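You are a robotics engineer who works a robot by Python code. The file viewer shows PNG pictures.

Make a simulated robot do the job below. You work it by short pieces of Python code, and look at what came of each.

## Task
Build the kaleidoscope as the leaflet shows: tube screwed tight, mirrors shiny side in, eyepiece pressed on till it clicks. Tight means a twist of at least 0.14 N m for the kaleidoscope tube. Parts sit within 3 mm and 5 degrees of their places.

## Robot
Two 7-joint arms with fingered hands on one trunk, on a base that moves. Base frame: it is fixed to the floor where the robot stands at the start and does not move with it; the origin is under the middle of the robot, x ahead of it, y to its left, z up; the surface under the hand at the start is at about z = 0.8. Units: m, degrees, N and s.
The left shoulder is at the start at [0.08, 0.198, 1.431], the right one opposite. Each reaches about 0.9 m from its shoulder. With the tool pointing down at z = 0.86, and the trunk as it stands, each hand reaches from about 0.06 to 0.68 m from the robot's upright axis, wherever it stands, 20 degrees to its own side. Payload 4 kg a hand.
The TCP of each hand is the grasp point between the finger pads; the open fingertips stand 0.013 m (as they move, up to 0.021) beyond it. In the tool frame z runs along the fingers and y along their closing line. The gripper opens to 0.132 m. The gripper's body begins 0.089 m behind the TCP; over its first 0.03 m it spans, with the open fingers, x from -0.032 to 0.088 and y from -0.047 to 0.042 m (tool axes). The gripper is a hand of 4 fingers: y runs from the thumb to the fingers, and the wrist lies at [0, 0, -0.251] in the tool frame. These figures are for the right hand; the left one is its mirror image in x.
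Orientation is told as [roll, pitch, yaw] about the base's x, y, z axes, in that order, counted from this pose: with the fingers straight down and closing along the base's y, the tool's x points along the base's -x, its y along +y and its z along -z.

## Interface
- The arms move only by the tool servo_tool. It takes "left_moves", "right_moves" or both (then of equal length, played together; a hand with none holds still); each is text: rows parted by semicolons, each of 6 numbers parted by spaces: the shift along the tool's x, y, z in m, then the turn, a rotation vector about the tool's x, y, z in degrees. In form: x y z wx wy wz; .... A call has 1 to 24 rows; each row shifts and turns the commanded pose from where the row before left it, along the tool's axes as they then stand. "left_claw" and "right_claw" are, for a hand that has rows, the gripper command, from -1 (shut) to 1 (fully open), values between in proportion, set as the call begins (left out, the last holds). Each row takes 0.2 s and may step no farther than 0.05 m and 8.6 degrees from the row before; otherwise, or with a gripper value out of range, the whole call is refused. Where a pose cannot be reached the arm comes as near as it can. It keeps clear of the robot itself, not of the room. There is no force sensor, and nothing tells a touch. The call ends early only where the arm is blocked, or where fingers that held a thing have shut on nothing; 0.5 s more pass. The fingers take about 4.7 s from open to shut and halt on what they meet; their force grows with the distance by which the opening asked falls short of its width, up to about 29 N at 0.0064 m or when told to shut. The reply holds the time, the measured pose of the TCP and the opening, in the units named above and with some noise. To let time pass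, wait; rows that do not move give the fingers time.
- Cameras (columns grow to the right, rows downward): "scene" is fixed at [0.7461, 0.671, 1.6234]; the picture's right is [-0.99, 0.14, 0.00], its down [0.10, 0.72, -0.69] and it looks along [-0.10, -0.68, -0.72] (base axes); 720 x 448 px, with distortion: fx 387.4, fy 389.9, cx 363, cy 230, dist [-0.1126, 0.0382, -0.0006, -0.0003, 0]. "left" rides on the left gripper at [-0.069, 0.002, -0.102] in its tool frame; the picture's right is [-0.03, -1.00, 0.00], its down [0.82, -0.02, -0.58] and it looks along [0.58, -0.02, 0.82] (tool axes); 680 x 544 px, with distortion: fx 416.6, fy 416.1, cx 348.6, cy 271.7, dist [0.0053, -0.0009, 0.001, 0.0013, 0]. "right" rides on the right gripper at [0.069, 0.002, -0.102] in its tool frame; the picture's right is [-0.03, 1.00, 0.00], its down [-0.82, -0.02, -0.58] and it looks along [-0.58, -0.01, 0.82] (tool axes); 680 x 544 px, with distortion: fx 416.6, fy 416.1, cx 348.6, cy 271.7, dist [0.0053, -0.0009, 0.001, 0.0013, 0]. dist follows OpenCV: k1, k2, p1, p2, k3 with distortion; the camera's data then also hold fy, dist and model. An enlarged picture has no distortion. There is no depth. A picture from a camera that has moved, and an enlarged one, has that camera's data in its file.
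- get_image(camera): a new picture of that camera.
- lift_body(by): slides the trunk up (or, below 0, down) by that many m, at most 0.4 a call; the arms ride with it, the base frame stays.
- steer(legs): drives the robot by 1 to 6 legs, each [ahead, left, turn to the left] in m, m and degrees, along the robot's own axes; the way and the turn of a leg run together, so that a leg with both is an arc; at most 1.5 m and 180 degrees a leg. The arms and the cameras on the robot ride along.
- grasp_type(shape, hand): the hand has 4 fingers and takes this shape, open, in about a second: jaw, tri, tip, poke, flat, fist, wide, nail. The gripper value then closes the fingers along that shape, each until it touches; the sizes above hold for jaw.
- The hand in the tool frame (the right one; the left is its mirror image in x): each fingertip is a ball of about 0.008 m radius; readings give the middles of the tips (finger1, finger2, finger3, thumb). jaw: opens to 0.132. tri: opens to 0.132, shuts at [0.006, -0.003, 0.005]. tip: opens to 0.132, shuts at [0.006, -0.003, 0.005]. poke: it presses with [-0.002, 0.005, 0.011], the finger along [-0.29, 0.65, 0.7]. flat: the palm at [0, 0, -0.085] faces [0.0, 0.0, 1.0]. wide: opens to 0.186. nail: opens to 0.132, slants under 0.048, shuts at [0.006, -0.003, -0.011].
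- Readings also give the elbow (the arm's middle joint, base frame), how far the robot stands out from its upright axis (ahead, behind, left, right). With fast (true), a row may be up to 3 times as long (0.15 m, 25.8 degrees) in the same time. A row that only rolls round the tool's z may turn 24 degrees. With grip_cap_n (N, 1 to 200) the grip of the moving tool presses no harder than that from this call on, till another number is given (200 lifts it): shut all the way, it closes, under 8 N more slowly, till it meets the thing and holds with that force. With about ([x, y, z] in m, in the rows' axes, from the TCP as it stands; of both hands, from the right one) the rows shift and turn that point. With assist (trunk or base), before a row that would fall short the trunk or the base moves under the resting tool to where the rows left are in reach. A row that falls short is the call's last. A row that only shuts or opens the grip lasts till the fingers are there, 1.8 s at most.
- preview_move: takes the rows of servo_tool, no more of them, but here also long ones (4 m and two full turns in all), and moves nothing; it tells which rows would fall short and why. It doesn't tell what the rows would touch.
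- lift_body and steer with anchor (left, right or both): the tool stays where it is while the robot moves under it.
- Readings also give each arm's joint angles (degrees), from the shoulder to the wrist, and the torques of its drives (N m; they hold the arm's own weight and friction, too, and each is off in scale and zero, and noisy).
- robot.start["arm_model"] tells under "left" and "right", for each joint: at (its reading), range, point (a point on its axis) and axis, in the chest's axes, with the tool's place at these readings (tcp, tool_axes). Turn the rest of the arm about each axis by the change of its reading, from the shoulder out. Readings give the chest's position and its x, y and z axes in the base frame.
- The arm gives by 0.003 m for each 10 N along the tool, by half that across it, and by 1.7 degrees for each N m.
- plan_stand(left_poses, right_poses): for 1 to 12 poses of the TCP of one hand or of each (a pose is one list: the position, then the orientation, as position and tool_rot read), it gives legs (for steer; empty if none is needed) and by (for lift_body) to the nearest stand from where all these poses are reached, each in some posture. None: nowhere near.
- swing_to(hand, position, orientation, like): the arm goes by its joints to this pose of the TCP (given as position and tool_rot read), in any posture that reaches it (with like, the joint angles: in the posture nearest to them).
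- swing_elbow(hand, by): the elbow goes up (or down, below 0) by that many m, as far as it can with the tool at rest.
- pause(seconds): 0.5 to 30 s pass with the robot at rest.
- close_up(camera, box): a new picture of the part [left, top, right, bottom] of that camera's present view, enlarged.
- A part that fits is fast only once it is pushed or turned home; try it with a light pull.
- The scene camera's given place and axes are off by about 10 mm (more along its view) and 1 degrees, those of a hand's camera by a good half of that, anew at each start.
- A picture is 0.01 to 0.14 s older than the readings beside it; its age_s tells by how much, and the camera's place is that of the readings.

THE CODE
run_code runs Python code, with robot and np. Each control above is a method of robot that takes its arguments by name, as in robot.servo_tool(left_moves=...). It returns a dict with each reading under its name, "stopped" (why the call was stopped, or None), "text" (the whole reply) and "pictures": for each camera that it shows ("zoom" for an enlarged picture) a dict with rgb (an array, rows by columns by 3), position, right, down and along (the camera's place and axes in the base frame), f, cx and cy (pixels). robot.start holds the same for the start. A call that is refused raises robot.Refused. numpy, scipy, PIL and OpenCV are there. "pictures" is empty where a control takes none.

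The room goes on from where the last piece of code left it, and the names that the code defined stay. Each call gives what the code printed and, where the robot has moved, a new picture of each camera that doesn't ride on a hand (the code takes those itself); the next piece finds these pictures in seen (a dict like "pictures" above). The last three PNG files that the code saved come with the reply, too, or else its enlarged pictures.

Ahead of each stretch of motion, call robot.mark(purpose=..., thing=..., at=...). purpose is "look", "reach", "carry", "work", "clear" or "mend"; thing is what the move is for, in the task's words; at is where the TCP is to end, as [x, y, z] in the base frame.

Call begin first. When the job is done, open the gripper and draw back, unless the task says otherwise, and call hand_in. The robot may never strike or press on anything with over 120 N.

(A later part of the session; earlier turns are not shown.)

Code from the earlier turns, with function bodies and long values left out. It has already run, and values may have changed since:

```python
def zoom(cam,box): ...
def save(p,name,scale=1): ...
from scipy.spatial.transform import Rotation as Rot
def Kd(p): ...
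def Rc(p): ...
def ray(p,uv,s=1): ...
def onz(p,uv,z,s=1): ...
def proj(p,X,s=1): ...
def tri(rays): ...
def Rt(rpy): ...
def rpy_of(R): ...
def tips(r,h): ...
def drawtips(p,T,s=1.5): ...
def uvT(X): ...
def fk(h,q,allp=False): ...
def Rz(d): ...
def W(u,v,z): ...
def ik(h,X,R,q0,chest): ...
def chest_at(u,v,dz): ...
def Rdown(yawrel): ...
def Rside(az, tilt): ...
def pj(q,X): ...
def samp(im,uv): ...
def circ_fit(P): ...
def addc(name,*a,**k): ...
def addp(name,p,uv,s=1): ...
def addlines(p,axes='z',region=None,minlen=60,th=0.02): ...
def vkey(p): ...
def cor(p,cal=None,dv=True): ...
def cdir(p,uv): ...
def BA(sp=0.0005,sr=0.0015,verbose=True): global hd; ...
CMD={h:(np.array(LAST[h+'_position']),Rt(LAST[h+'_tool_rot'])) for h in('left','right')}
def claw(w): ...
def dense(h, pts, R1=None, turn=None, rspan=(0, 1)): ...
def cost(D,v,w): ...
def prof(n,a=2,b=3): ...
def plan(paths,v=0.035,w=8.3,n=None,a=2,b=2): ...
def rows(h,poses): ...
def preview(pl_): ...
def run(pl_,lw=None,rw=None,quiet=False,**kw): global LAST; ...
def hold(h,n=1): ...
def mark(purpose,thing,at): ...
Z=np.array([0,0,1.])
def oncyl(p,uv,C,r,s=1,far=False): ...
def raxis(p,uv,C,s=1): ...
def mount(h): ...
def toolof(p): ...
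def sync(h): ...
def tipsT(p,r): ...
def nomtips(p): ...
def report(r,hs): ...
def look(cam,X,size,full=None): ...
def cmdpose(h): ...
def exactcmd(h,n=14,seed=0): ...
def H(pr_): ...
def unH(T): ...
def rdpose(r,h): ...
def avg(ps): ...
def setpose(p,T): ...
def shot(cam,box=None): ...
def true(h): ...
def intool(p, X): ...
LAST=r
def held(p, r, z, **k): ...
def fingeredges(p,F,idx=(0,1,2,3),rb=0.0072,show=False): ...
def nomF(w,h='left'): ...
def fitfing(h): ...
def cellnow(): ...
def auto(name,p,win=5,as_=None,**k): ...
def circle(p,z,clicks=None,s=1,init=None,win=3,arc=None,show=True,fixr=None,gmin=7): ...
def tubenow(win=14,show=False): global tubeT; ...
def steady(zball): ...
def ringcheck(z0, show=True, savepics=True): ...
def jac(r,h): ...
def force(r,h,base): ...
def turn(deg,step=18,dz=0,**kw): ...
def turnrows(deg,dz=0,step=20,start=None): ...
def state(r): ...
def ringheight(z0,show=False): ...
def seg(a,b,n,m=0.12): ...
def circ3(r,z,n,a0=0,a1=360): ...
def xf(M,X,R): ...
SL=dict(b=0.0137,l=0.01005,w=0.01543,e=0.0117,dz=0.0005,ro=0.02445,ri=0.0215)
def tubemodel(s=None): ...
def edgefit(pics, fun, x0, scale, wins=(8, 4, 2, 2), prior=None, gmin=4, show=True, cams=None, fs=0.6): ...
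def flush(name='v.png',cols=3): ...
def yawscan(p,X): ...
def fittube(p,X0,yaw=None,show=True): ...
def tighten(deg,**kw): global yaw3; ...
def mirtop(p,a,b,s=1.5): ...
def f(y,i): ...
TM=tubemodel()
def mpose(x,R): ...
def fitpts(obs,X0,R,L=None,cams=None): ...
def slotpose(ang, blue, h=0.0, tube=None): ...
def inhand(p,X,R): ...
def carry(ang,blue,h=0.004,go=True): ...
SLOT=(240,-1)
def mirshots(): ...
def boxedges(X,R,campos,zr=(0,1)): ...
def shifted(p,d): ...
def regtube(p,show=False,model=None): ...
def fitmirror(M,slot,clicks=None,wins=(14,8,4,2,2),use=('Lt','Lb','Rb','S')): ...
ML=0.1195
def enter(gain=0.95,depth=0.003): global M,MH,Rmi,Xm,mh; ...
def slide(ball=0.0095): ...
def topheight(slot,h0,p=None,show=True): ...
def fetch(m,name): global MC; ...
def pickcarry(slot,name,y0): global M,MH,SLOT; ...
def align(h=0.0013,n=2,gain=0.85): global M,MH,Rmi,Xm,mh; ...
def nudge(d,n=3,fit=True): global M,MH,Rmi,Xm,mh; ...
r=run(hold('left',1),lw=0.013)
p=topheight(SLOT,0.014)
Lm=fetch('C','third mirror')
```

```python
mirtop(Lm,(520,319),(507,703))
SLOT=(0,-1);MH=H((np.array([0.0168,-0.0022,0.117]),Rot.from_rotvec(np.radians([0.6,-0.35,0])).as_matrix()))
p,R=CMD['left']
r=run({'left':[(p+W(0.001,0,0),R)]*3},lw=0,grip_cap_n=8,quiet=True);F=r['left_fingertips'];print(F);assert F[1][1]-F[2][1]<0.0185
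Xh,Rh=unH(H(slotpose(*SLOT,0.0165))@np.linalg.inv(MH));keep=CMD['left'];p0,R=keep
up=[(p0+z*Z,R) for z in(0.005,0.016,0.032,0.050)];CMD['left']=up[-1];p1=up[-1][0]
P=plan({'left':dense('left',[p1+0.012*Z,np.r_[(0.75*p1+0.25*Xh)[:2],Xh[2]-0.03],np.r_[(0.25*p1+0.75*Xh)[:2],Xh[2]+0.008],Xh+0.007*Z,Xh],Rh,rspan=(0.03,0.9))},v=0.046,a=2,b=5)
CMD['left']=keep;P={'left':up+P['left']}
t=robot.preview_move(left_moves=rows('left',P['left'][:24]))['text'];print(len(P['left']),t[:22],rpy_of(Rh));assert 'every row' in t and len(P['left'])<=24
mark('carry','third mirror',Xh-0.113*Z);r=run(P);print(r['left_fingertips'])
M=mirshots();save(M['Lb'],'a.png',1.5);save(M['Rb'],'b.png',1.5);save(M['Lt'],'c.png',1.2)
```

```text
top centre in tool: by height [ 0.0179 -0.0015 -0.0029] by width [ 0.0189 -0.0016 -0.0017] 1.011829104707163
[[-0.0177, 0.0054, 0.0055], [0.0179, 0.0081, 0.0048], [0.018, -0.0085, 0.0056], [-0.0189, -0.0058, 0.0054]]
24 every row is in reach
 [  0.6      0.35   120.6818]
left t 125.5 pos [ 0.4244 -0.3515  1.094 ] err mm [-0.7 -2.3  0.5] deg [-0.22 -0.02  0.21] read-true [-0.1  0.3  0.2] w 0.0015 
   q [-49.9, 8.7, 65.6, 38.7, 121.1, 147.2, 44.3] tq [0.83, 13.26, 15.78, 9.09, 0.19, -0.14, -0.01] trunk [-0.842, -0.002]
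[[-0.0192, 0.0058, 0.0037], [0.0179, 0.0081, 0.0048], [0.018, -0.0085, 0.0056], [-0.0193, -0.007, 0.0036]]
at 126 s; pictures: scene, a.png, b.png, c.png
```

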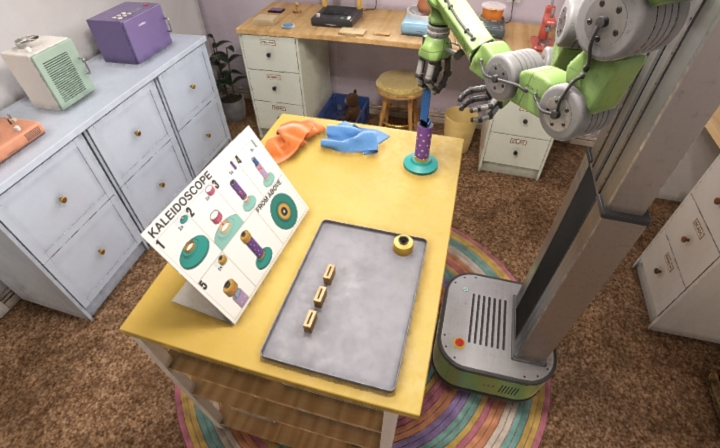

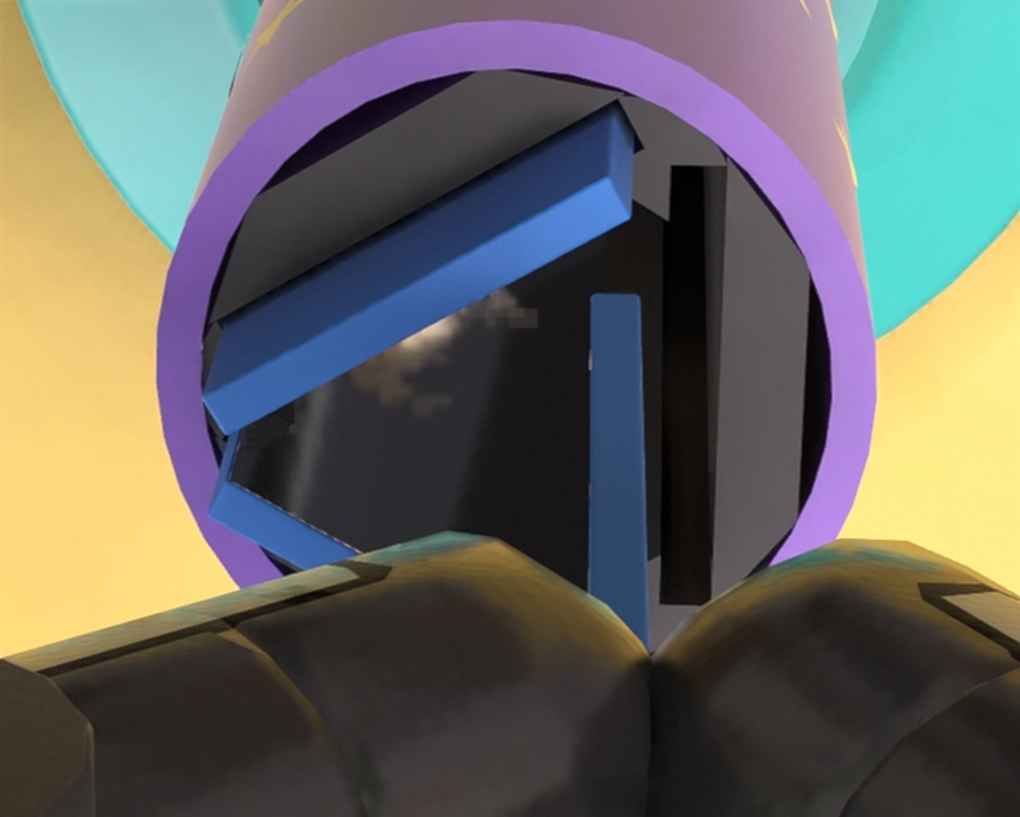

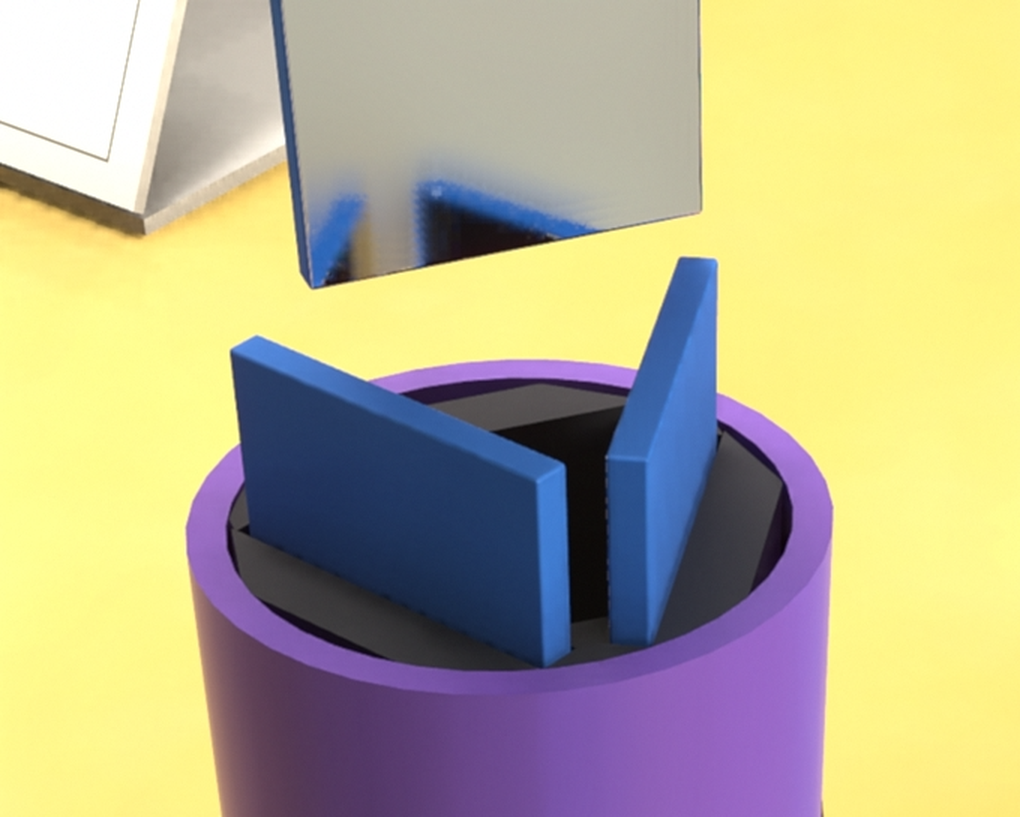

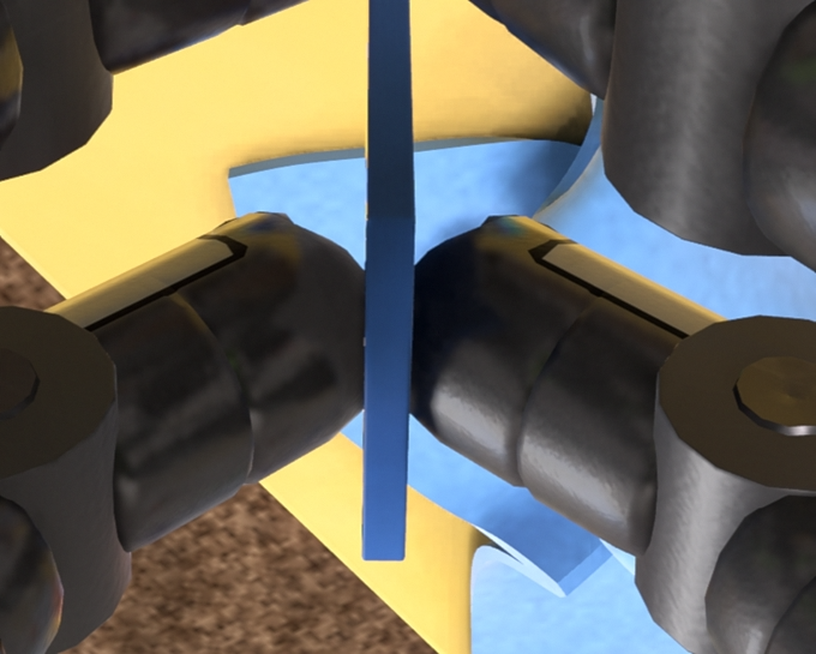

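```python
cl=[('Lt',(390.5,218),1.2,'tn'),('Lt',(384,560),1.2,'tf'),('Lb',(615.5,294),1.5,'bn'),('Rb',(308,281),1.5,'bn')]
TMfull=TM.copy();TM=np.vstack([TMfull[:32],TMfull[96:]])
Xm,Rmi,mh=fitmirror(M,SLOT,clicks=cl,wins=(5,3,2))
Xc_,Rc_=unH(H(CMD['left'])@mh);Xs,Rs_=slotpose(*SLOT);print('by command',Rs_.T@(Xc_-Xs)*1e3,'world diff',(Xm-Xc_)*1e3)
```

```text
Lb shift [-0.23 -0.6   0.37] [(110, 152)]; Rb shift [ 0.25 -0.6   0.04] [(107, 152)]; S shift [-0.44  0.26 -0.18] [(126, 152)]; 
 [(47, 58), (30, 34), (37, 60), (59, 60)] mirror in slot frame mm (x,y,z down) [  2.53   5.11 -16.95] deg [-0.94  0.58 -0.14]
in hand [0.0176 0.0011 0.1173] [-0.28  0.1  -0.  ]
by command [  0.759    3.3044 -16.2115] world diff [-0.6512 -2.4472  0.7373]
at 126 s; pictures: v.png
```

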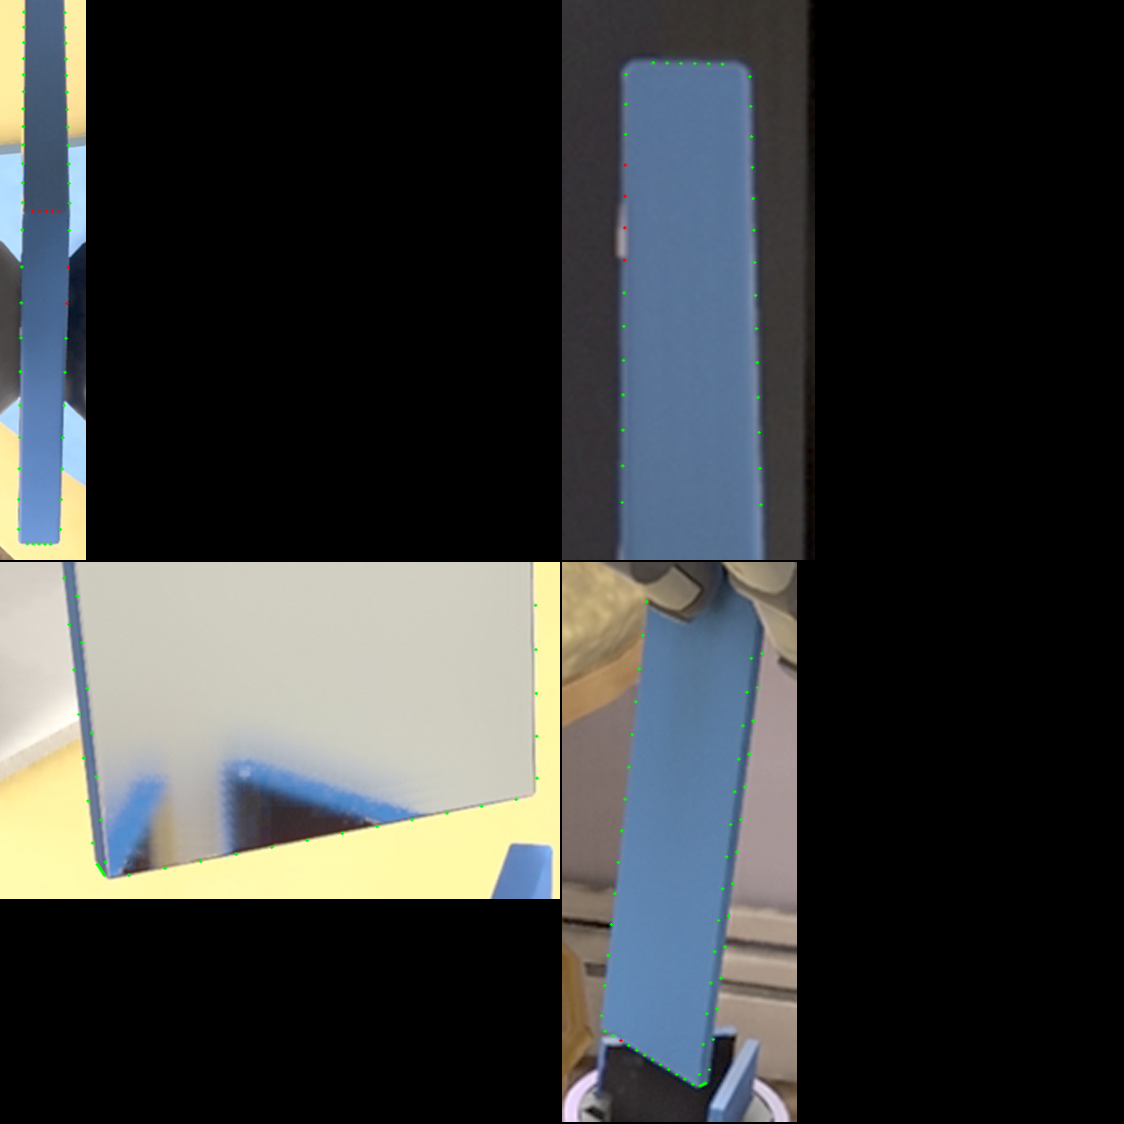

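```python
Xe=Xs+Rs_@np.array([1.9,4.1,-16.9])*1e-3
p1,R1_=unH(H(slotpose(*SLOT,0.016))@np.linalg.inv(H((Xe,Rmi)))@H(CMD['left']));p,R=CMD['left']
r=run({'left':[((p+2*p1)/3,R1_)]+[(p1-z*Z,R1_) for z in(0.001,0.005,0.0095,0.0125,0.014,0.0144)]});MH=mh
M=mirshots();save(M['Lb'],'a.png',1.2);save(M['Rb'],'b.png',1.2)
Xm,Rmi,mh=fitmirror(M,SLOT,wins=(8,4,2,2))
```

```text
left t 128.1 pos [ 0.4258 -0.3472  1.0784] err mm [-1.   0.2 -0. ] deg [-0.02 -0.06  0.24] read-true [-0.3  0.2 -0.1] w 0.0015 
   q [-50.0, 8.5, 63.4, 39.5, 121.4, 145.6, 45.4] tq [0.53, 13.6, 15.59, 9.11, 0.08, -0.04, -0.04] trunk [-0.842, -0.002]
Lb shift [ 0.17 -0.84  0.08] [(73, 152)]; Rb shift [ 0.37 -0.58  0.03] [(84, 152)]; S shift [-0.44  0.26 -0.19] [(97, 152)]; 
 [(48, 58), (24, 34), (20, 60), (53, 60)] mirror in slot frame mm (x,y,z down) [-0.9   0.07 -0.86] deg [-0.03 -0.26  0.02]
in hand [0.0174 0.0013 0.1175] [-0.4  -0.06  0.04]
at 128 s; pictures: scene, a.png, b.png, v.png
```

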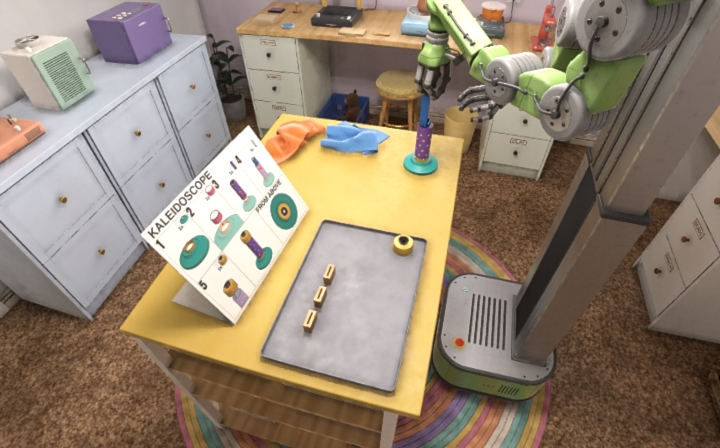

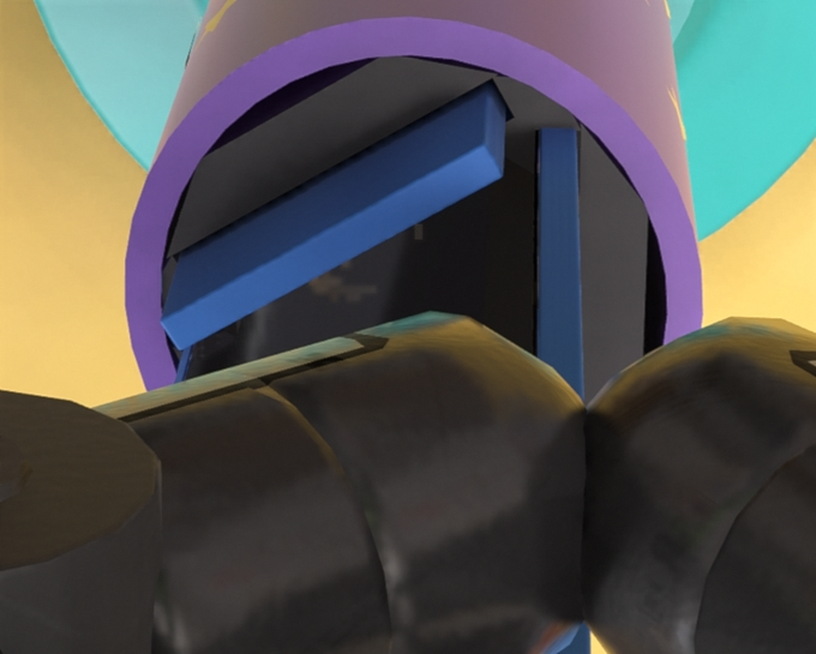

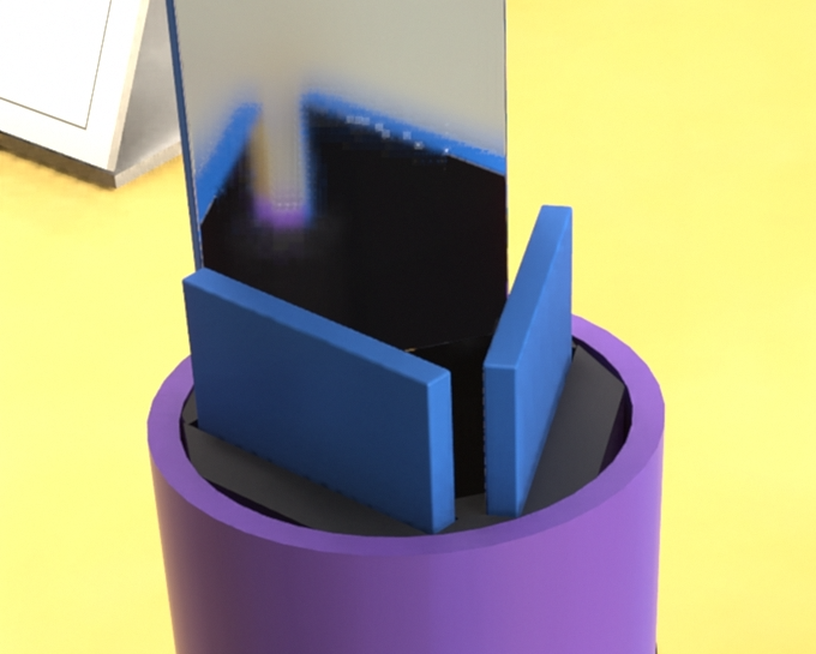

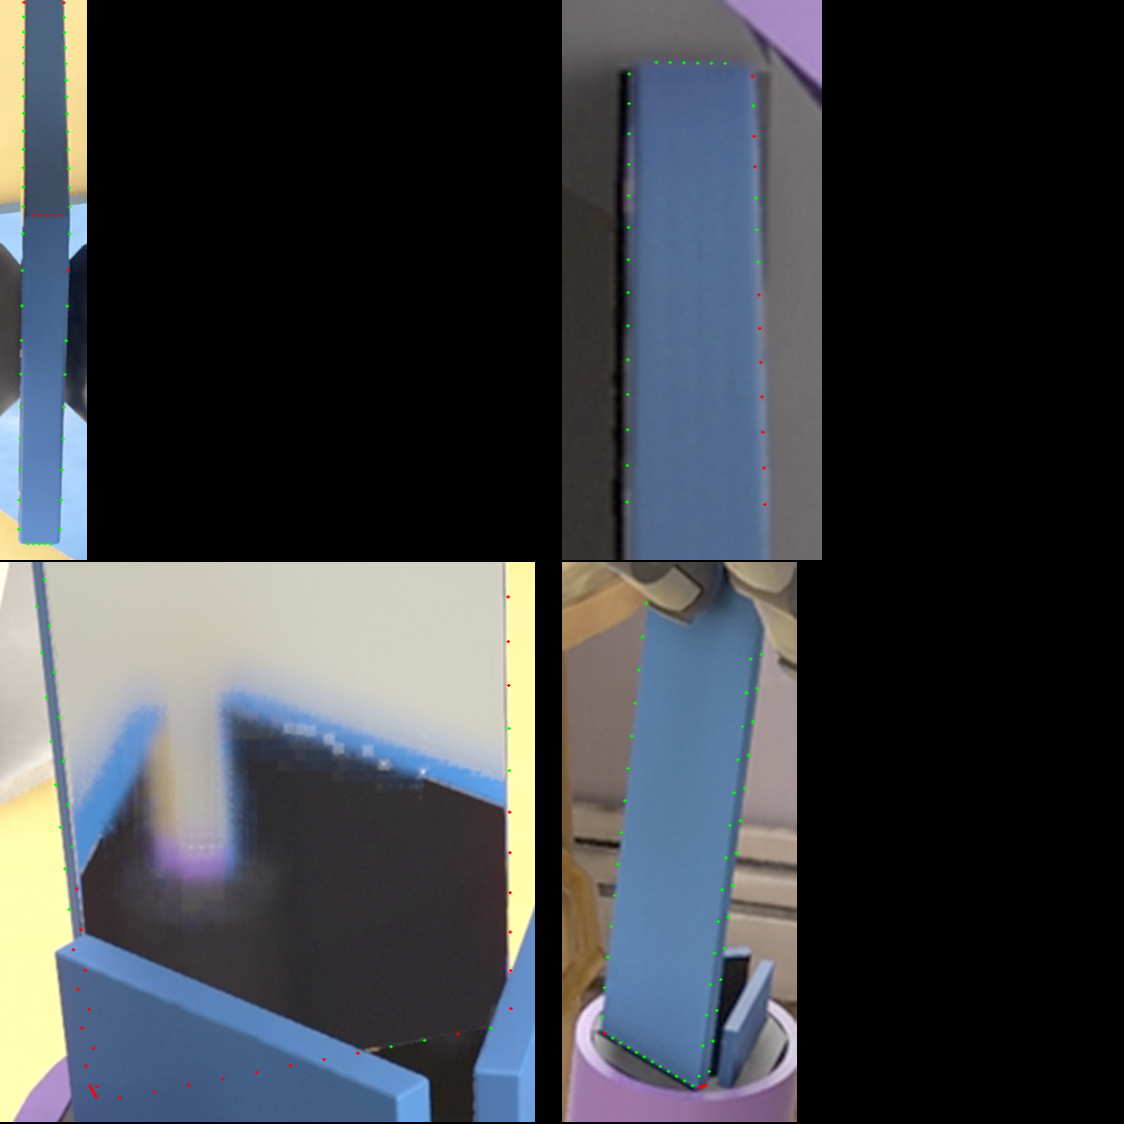

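```python
nudge([0.6,0,0],n=3)
```

```text
left t 128.8 pos [ 0.4258 -0.3475  1.0787] err mm [-1.2  0.4  0.3] deg [-0.03 -0.06  0.24] read-true [-0.3  0.2 -0.1] w 0.0015 
   q [-50.0, 8.5, 63.4, 39.5, 121.4, 145.6, 45.4] tq [0.22, 13.29, 15.62, 8.9, 0.11, -0.08, -0.06] trunk [-0.842, -0.002]
Lb shift [ 0.23 -0.18 -0.08] [(79, 152)]; Rb shift [ 0.37 -0.52  0.04] [(85, 152)]; S shift [-0.44  0.25 -0.17] [(96, 152)]; 
 [(48, 58), (21, 34), (17, 60), (53, 60)] mirror in slot frame mm (x,y,z down) [-1.01 -0.32 -1.18] deg [ 0.02 -0.23  0.07]
in hand [0.0174 0.0012 0.1172] [-0.35 -0.04  0.08]
asked [0.6 0.  0. ] got [-0.11 -0.4  -0.32]
at 129 s; pictures: scene, a.png, b.png, v.png
```

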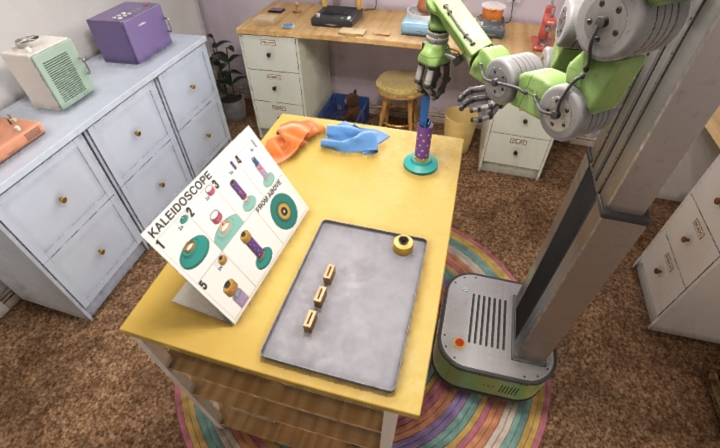

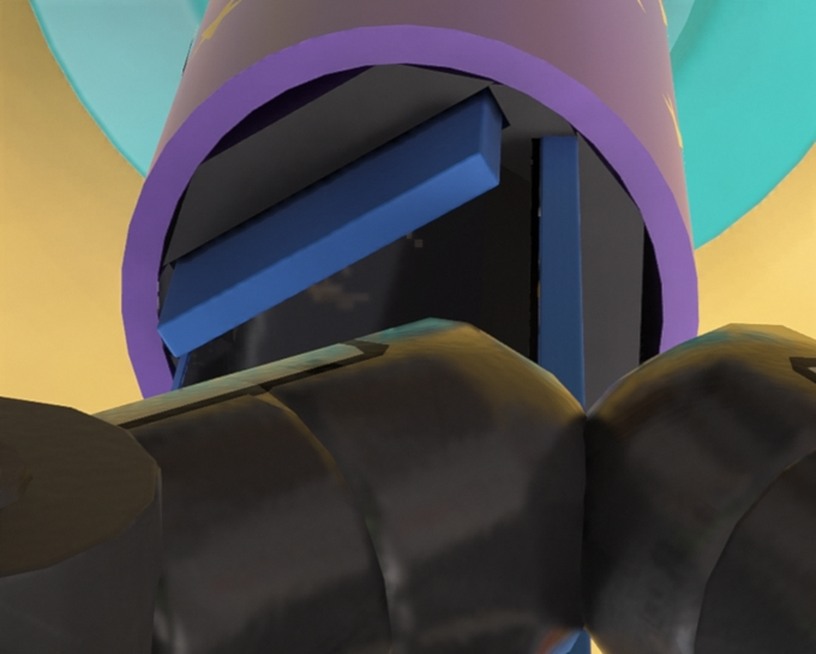

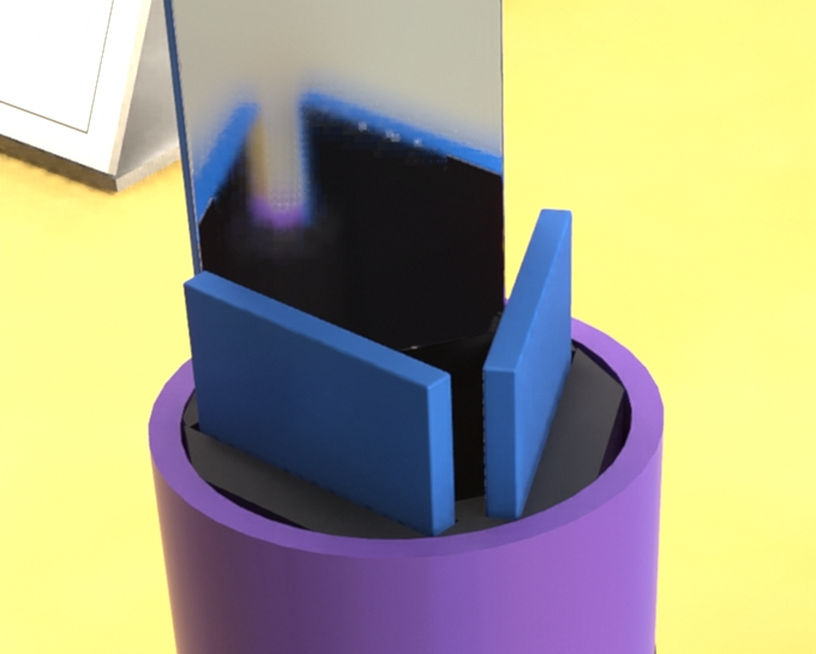

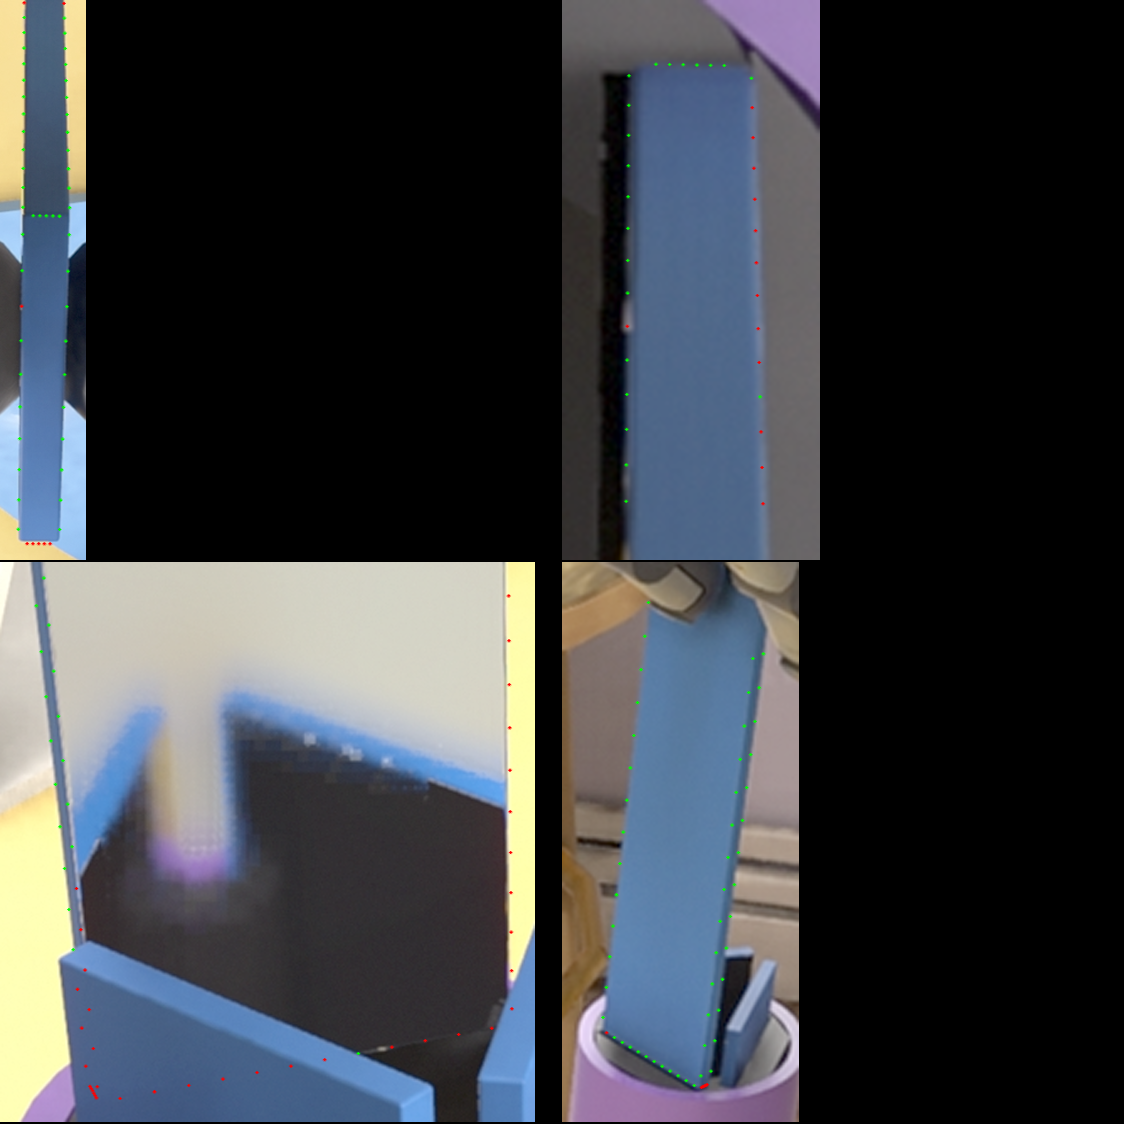

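```python
nudge([0.55,0.25,0.3],n=3)
```

```text
left t 129.8 pos [ 0.4261 -0.3489  1.0782] err mm [-1.  -0.4  0.1] deg [-0.01 -0.08  0.25] read-true [0.3 0.2 0. ] w 0.0015 
   q [-50.0, 9.3, 62.6, 39.3, 121.7, 145.2, 45.7] tq [-0.51, 14.2, 15.29, 9.09, 0.11, -0.16, -0.03] trunk [-0.842, -0.002]
Lb shift [ 0.68 -1.03 -0.08] [(82, 152)]; Rb shift [ 0.37 -0.46  0.1 ] [(84, 152)]; S shift [-0.41  0.25 -0.19] [(93, 152)]; 
 [(49, 58), (27, 34), (19, 60), (58, 60)] mirror in slot frame mm (x,y,z down) [ 1.09 -0.05 -0.53] deg [ 0.1  -0.18  0.01]
in hand [0.0175 0.0011 0.1174] [-0.28  0.02  0.04]
asked [0.55 0.25 0.3 ] got [2.1  0.27 0.66]
at 130 s; pictures: scene, a.png, b.png, v.png
```

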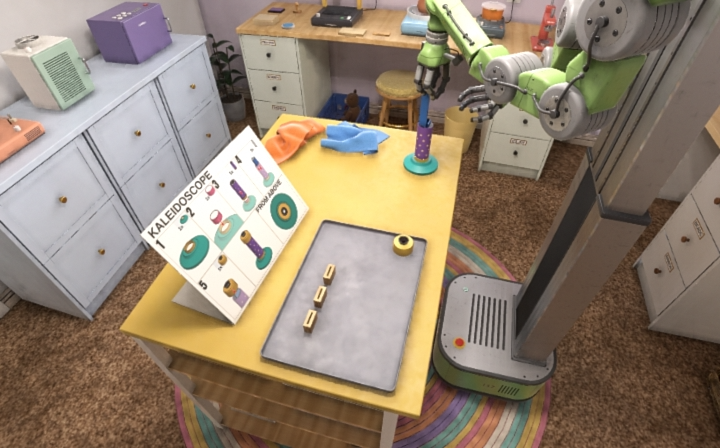

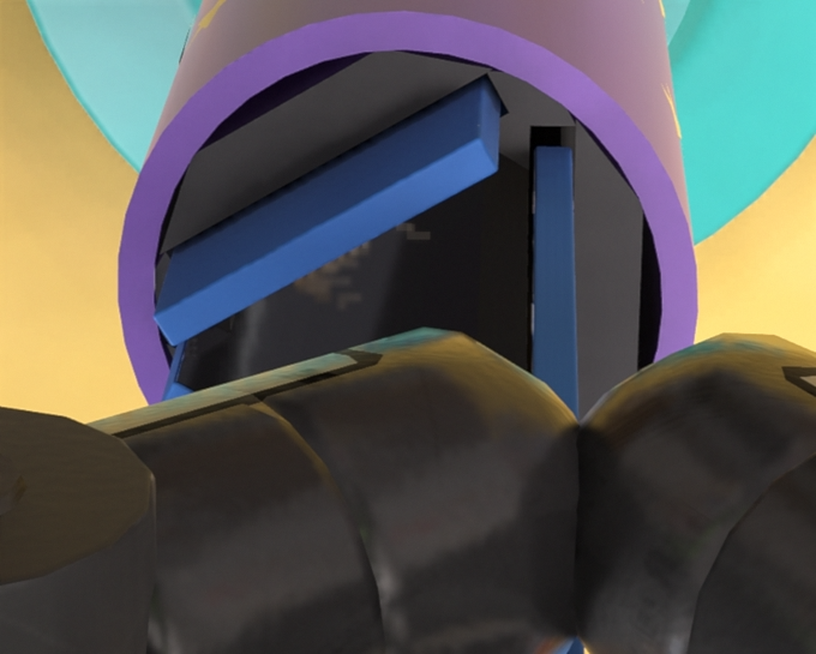

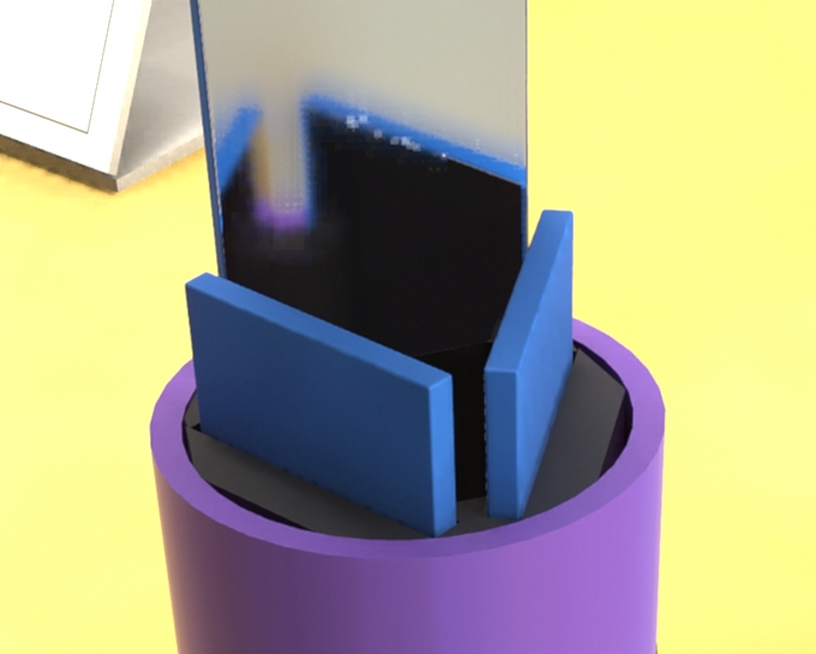

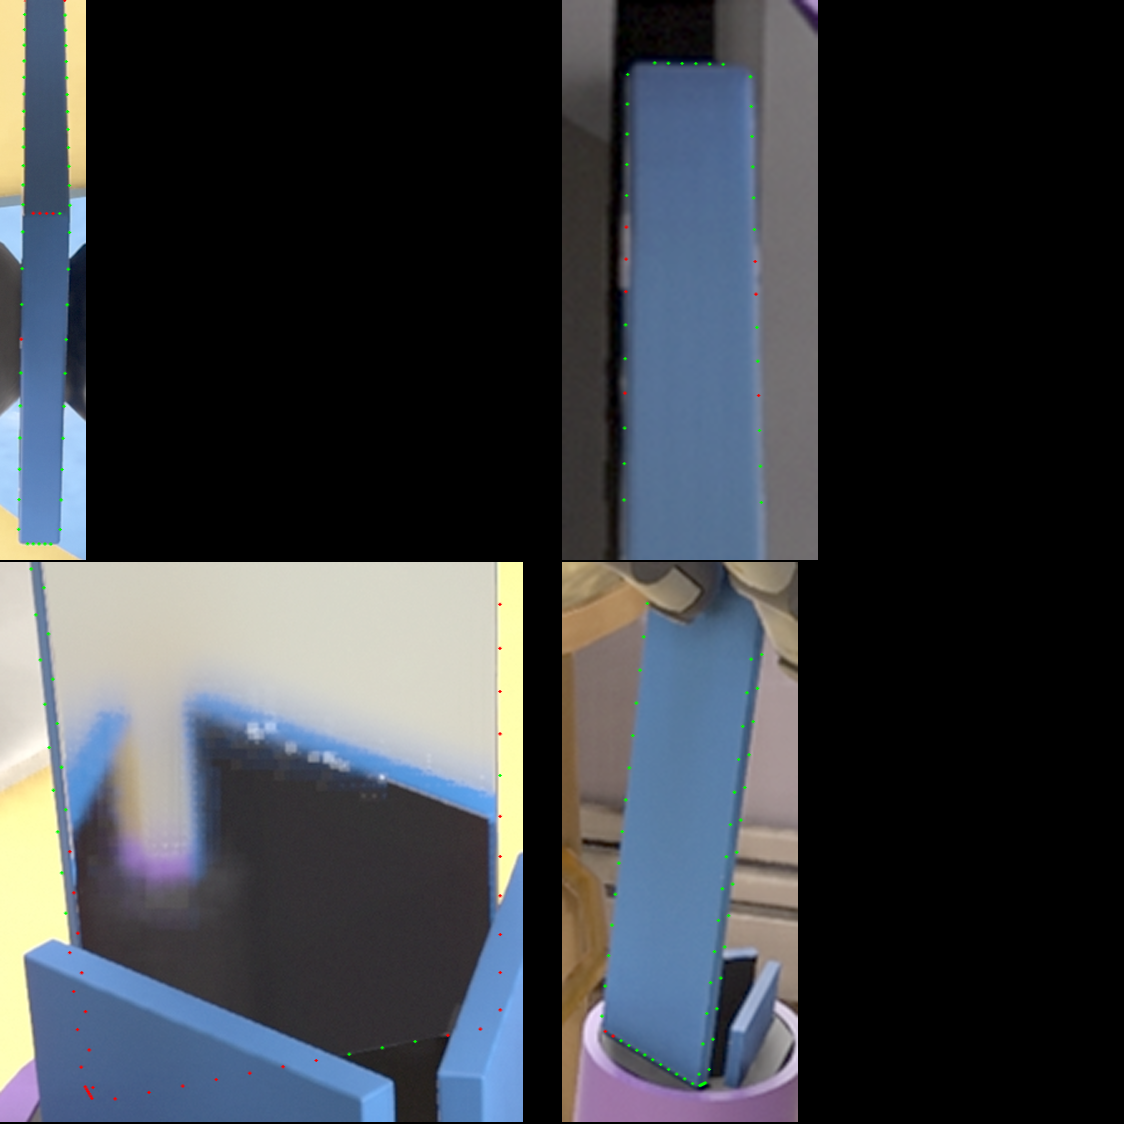

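```python
nudge([-0.42,0.0,0.0],n=2)
```

```text
left t 130.3 pos [ 0.4267 -0.3486  1.078 ] err mm [-0.2 -0.4 -0.1] deg [-0.07 -0.1   0.31] read-true [0.3 0.9 0.4] w 0.0015 
   q [-50.0, 9.0, 62.7, 39.5, 121.7, 145.2, 45.7] tq [0.19, 13.45, 15.83, 9.08, 0.04, -0.09, -0.08] trunk [-0.842, -0.002]
Lb shift [ 0.03 -1.32 -0.27] [(84, 152)]; Rb shift [ 0.33 -0.36 -0.06] [(86, 152)]; S shift [-0.42  0.24 -0.17] [(93, 152)]; 
 [(48, 58), (30, 34), (21, 60), (50, 60)] mirror in slot frame mm (x,y,z down) [ 1.13  0.28 -0.09] deg [ 0.06 -0.2  -0.01]
in hand [0.0177 0.0012 0.1175] [-0.31 -0.04  0.05]
asked [-0.42  0.    0.  ] got [0.05 0.32 0.44]
at 130 s; pictures: scene, a.png, b.png, v.png
```

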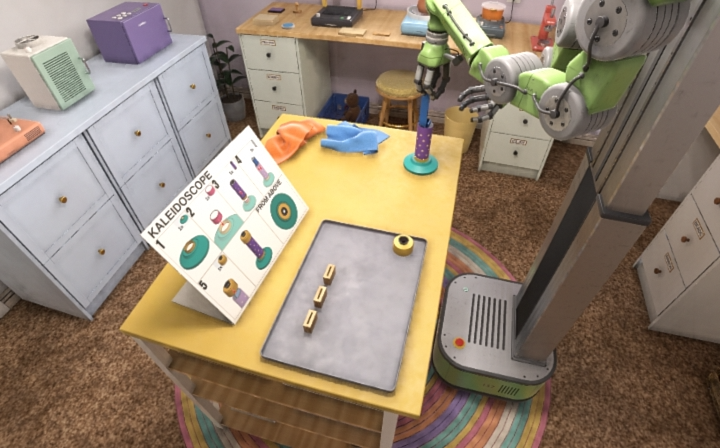

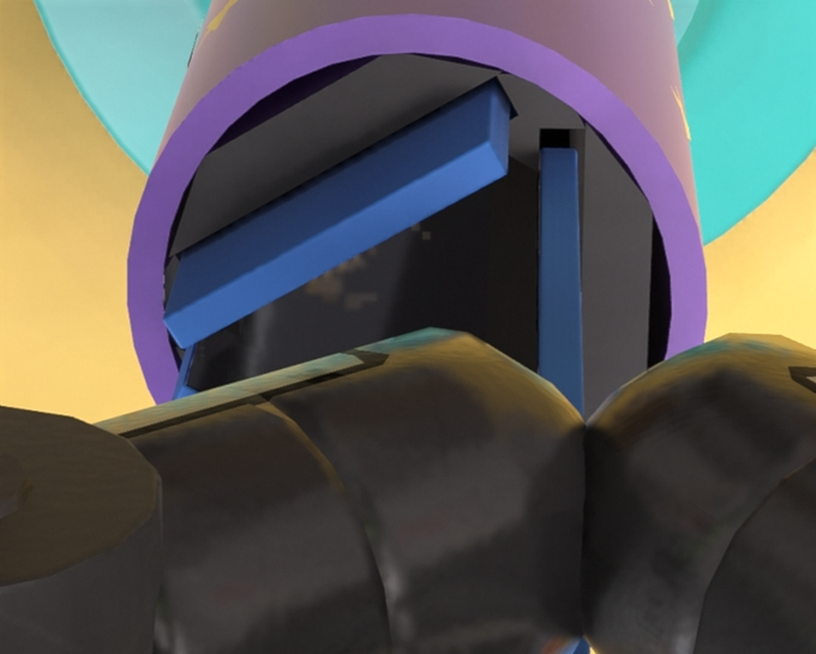

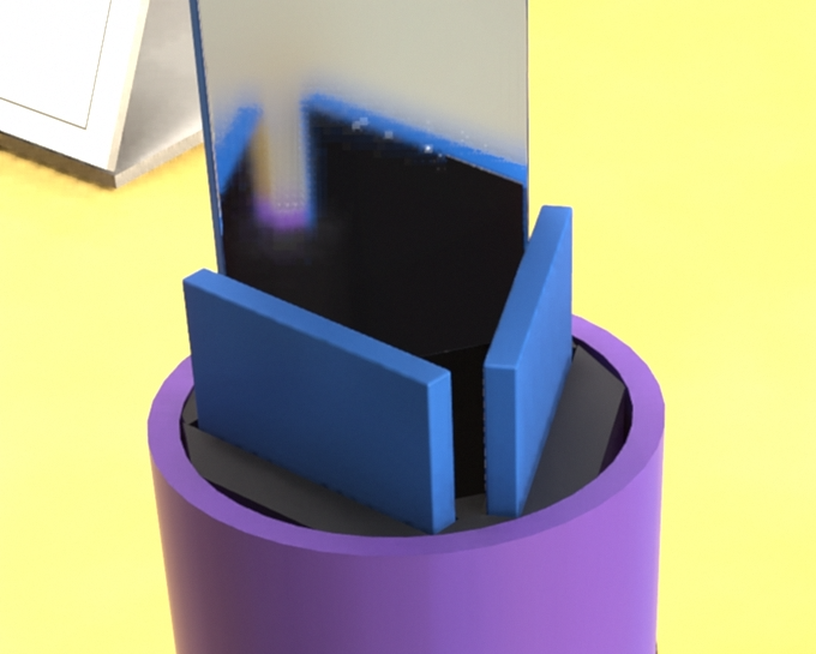

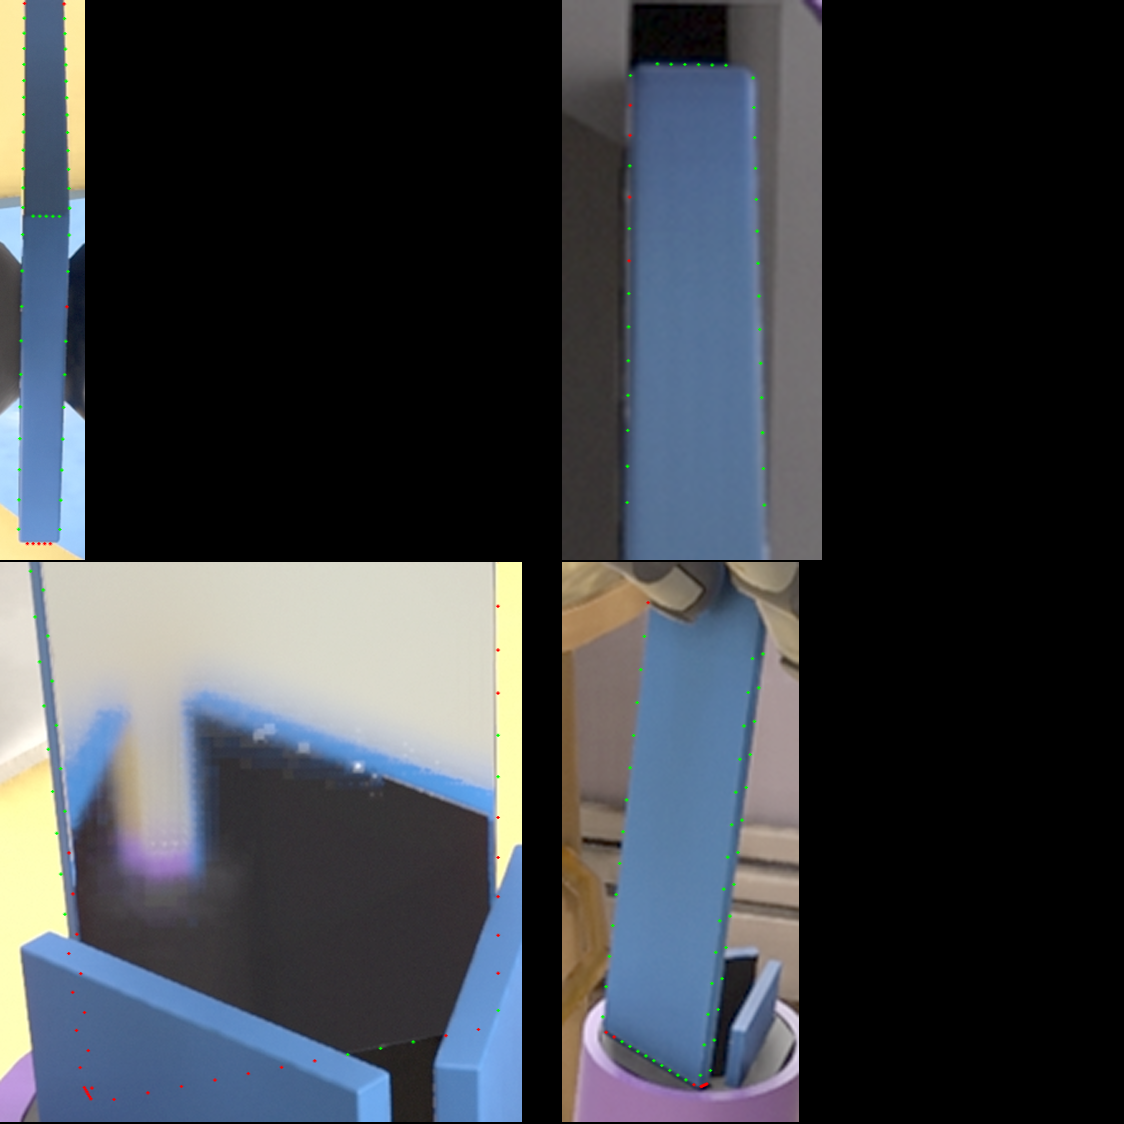

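```python
import inspect
MH=mh
M=mirshots();save(M['Lb'],'a.png',1.2);save(M['Rb'],'b.png',1.2)
Xm,Rmi,mh=fitmirror(M,SLOT,wins=(8,4,2,2))
print(SL, ML)
print(LAST['text'][:1500])
```

```text
Lb shift [ 0.04 -1.34 -0.34] [(83, 152)]; Rb shift [ 0.36 -0.35 -0.08] [(86, 152)]; S shift [-0.41  0.24 -0.17] [(95, 152)]; 
 [(51, 58), (31, 34), (22, 60), (51, 60)] mirror in slot frame mm (x,y,z down) [ 1.18  0.28 -0.08] deg [ 0.06 -0.06 -0.03]
in hand [0.0177 0.0012 0.1175] [-0.32  0.1   0.04]
{'b': np.float64(0.013716468813009705), 'l': np.float64(0.010084938490865345), 'w': np.float64(0.015400820727932935), 'e': np.float64(0.011656510390473378), 'dz': np.float64(0.0004434724521320223), 'ro': 0.02445, 'ri': np.float64(0.02136680968592583)} 0.1195
clock: 130.3
left_position: [0.427, -0.3477, 1.0784]
left_tool_rot: [-0.4, -0.2, 120.8]
left_grip_width: 0.0015
left_shape: tri
left_fingertips: [[-0.0192, 0.0058, 0.0037], [0.0179, 0.0081, 0.0048], [0.018, -0.0085, 0.0056], [-0.0193, -0.007, 0.0036]]
left_joint angles: [-50.0, 9.0, 62.7, 39.5, 121.7, 145.2, 45.7]
left_joint torques: [0.19, 13.45, 15.83, 9.08, 0.04, -0.09, -0.08]
left_elbow: [0.3401, -0.0627, 1.2495]
right_position: [0.2764, -0.4037, 0.9863]
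right_tool_rot: [0.0, 72.1, -167.8]
right_grip_width: 0.0557
right_shape: jaw
right_fingertips: [[0.0182, 0.0358, 0.0044], [-0.0182, 0.0362, 0.005], [-0.0178, -0.0355, 0.0063], [0.0182, -0.0353, 0.0055]]
right_joint angles: [88.3, -57.6, 81.1, 45.4, 118.5, -147.2, 26.6]
right_joint torques: [0.18, 1.14, 8.8, 4.82, 0.86, 0.45, -0.02]
right_elbow: [0.1415, -0.2028, 1.2004]
left joints allow a turn about the tool's z of: [230.0, -140.0]
trunk travel left (down, up): [-0.842, -0.002]
robot x, y, heading: [0.131, -0.0247, -23.1]
stands out: [0.452, 0.275, 0.292, 0.489]
chest position: [0.1311, -0.0283, 1.4367]
chest axes: [[0.9211, -0.3892, -0.0011], [0.3892, 0.9211, 0.0012], [0.0006, -0.0016, 1.0]]
at 130 s; pictures: a.png, b.png, v.png
```

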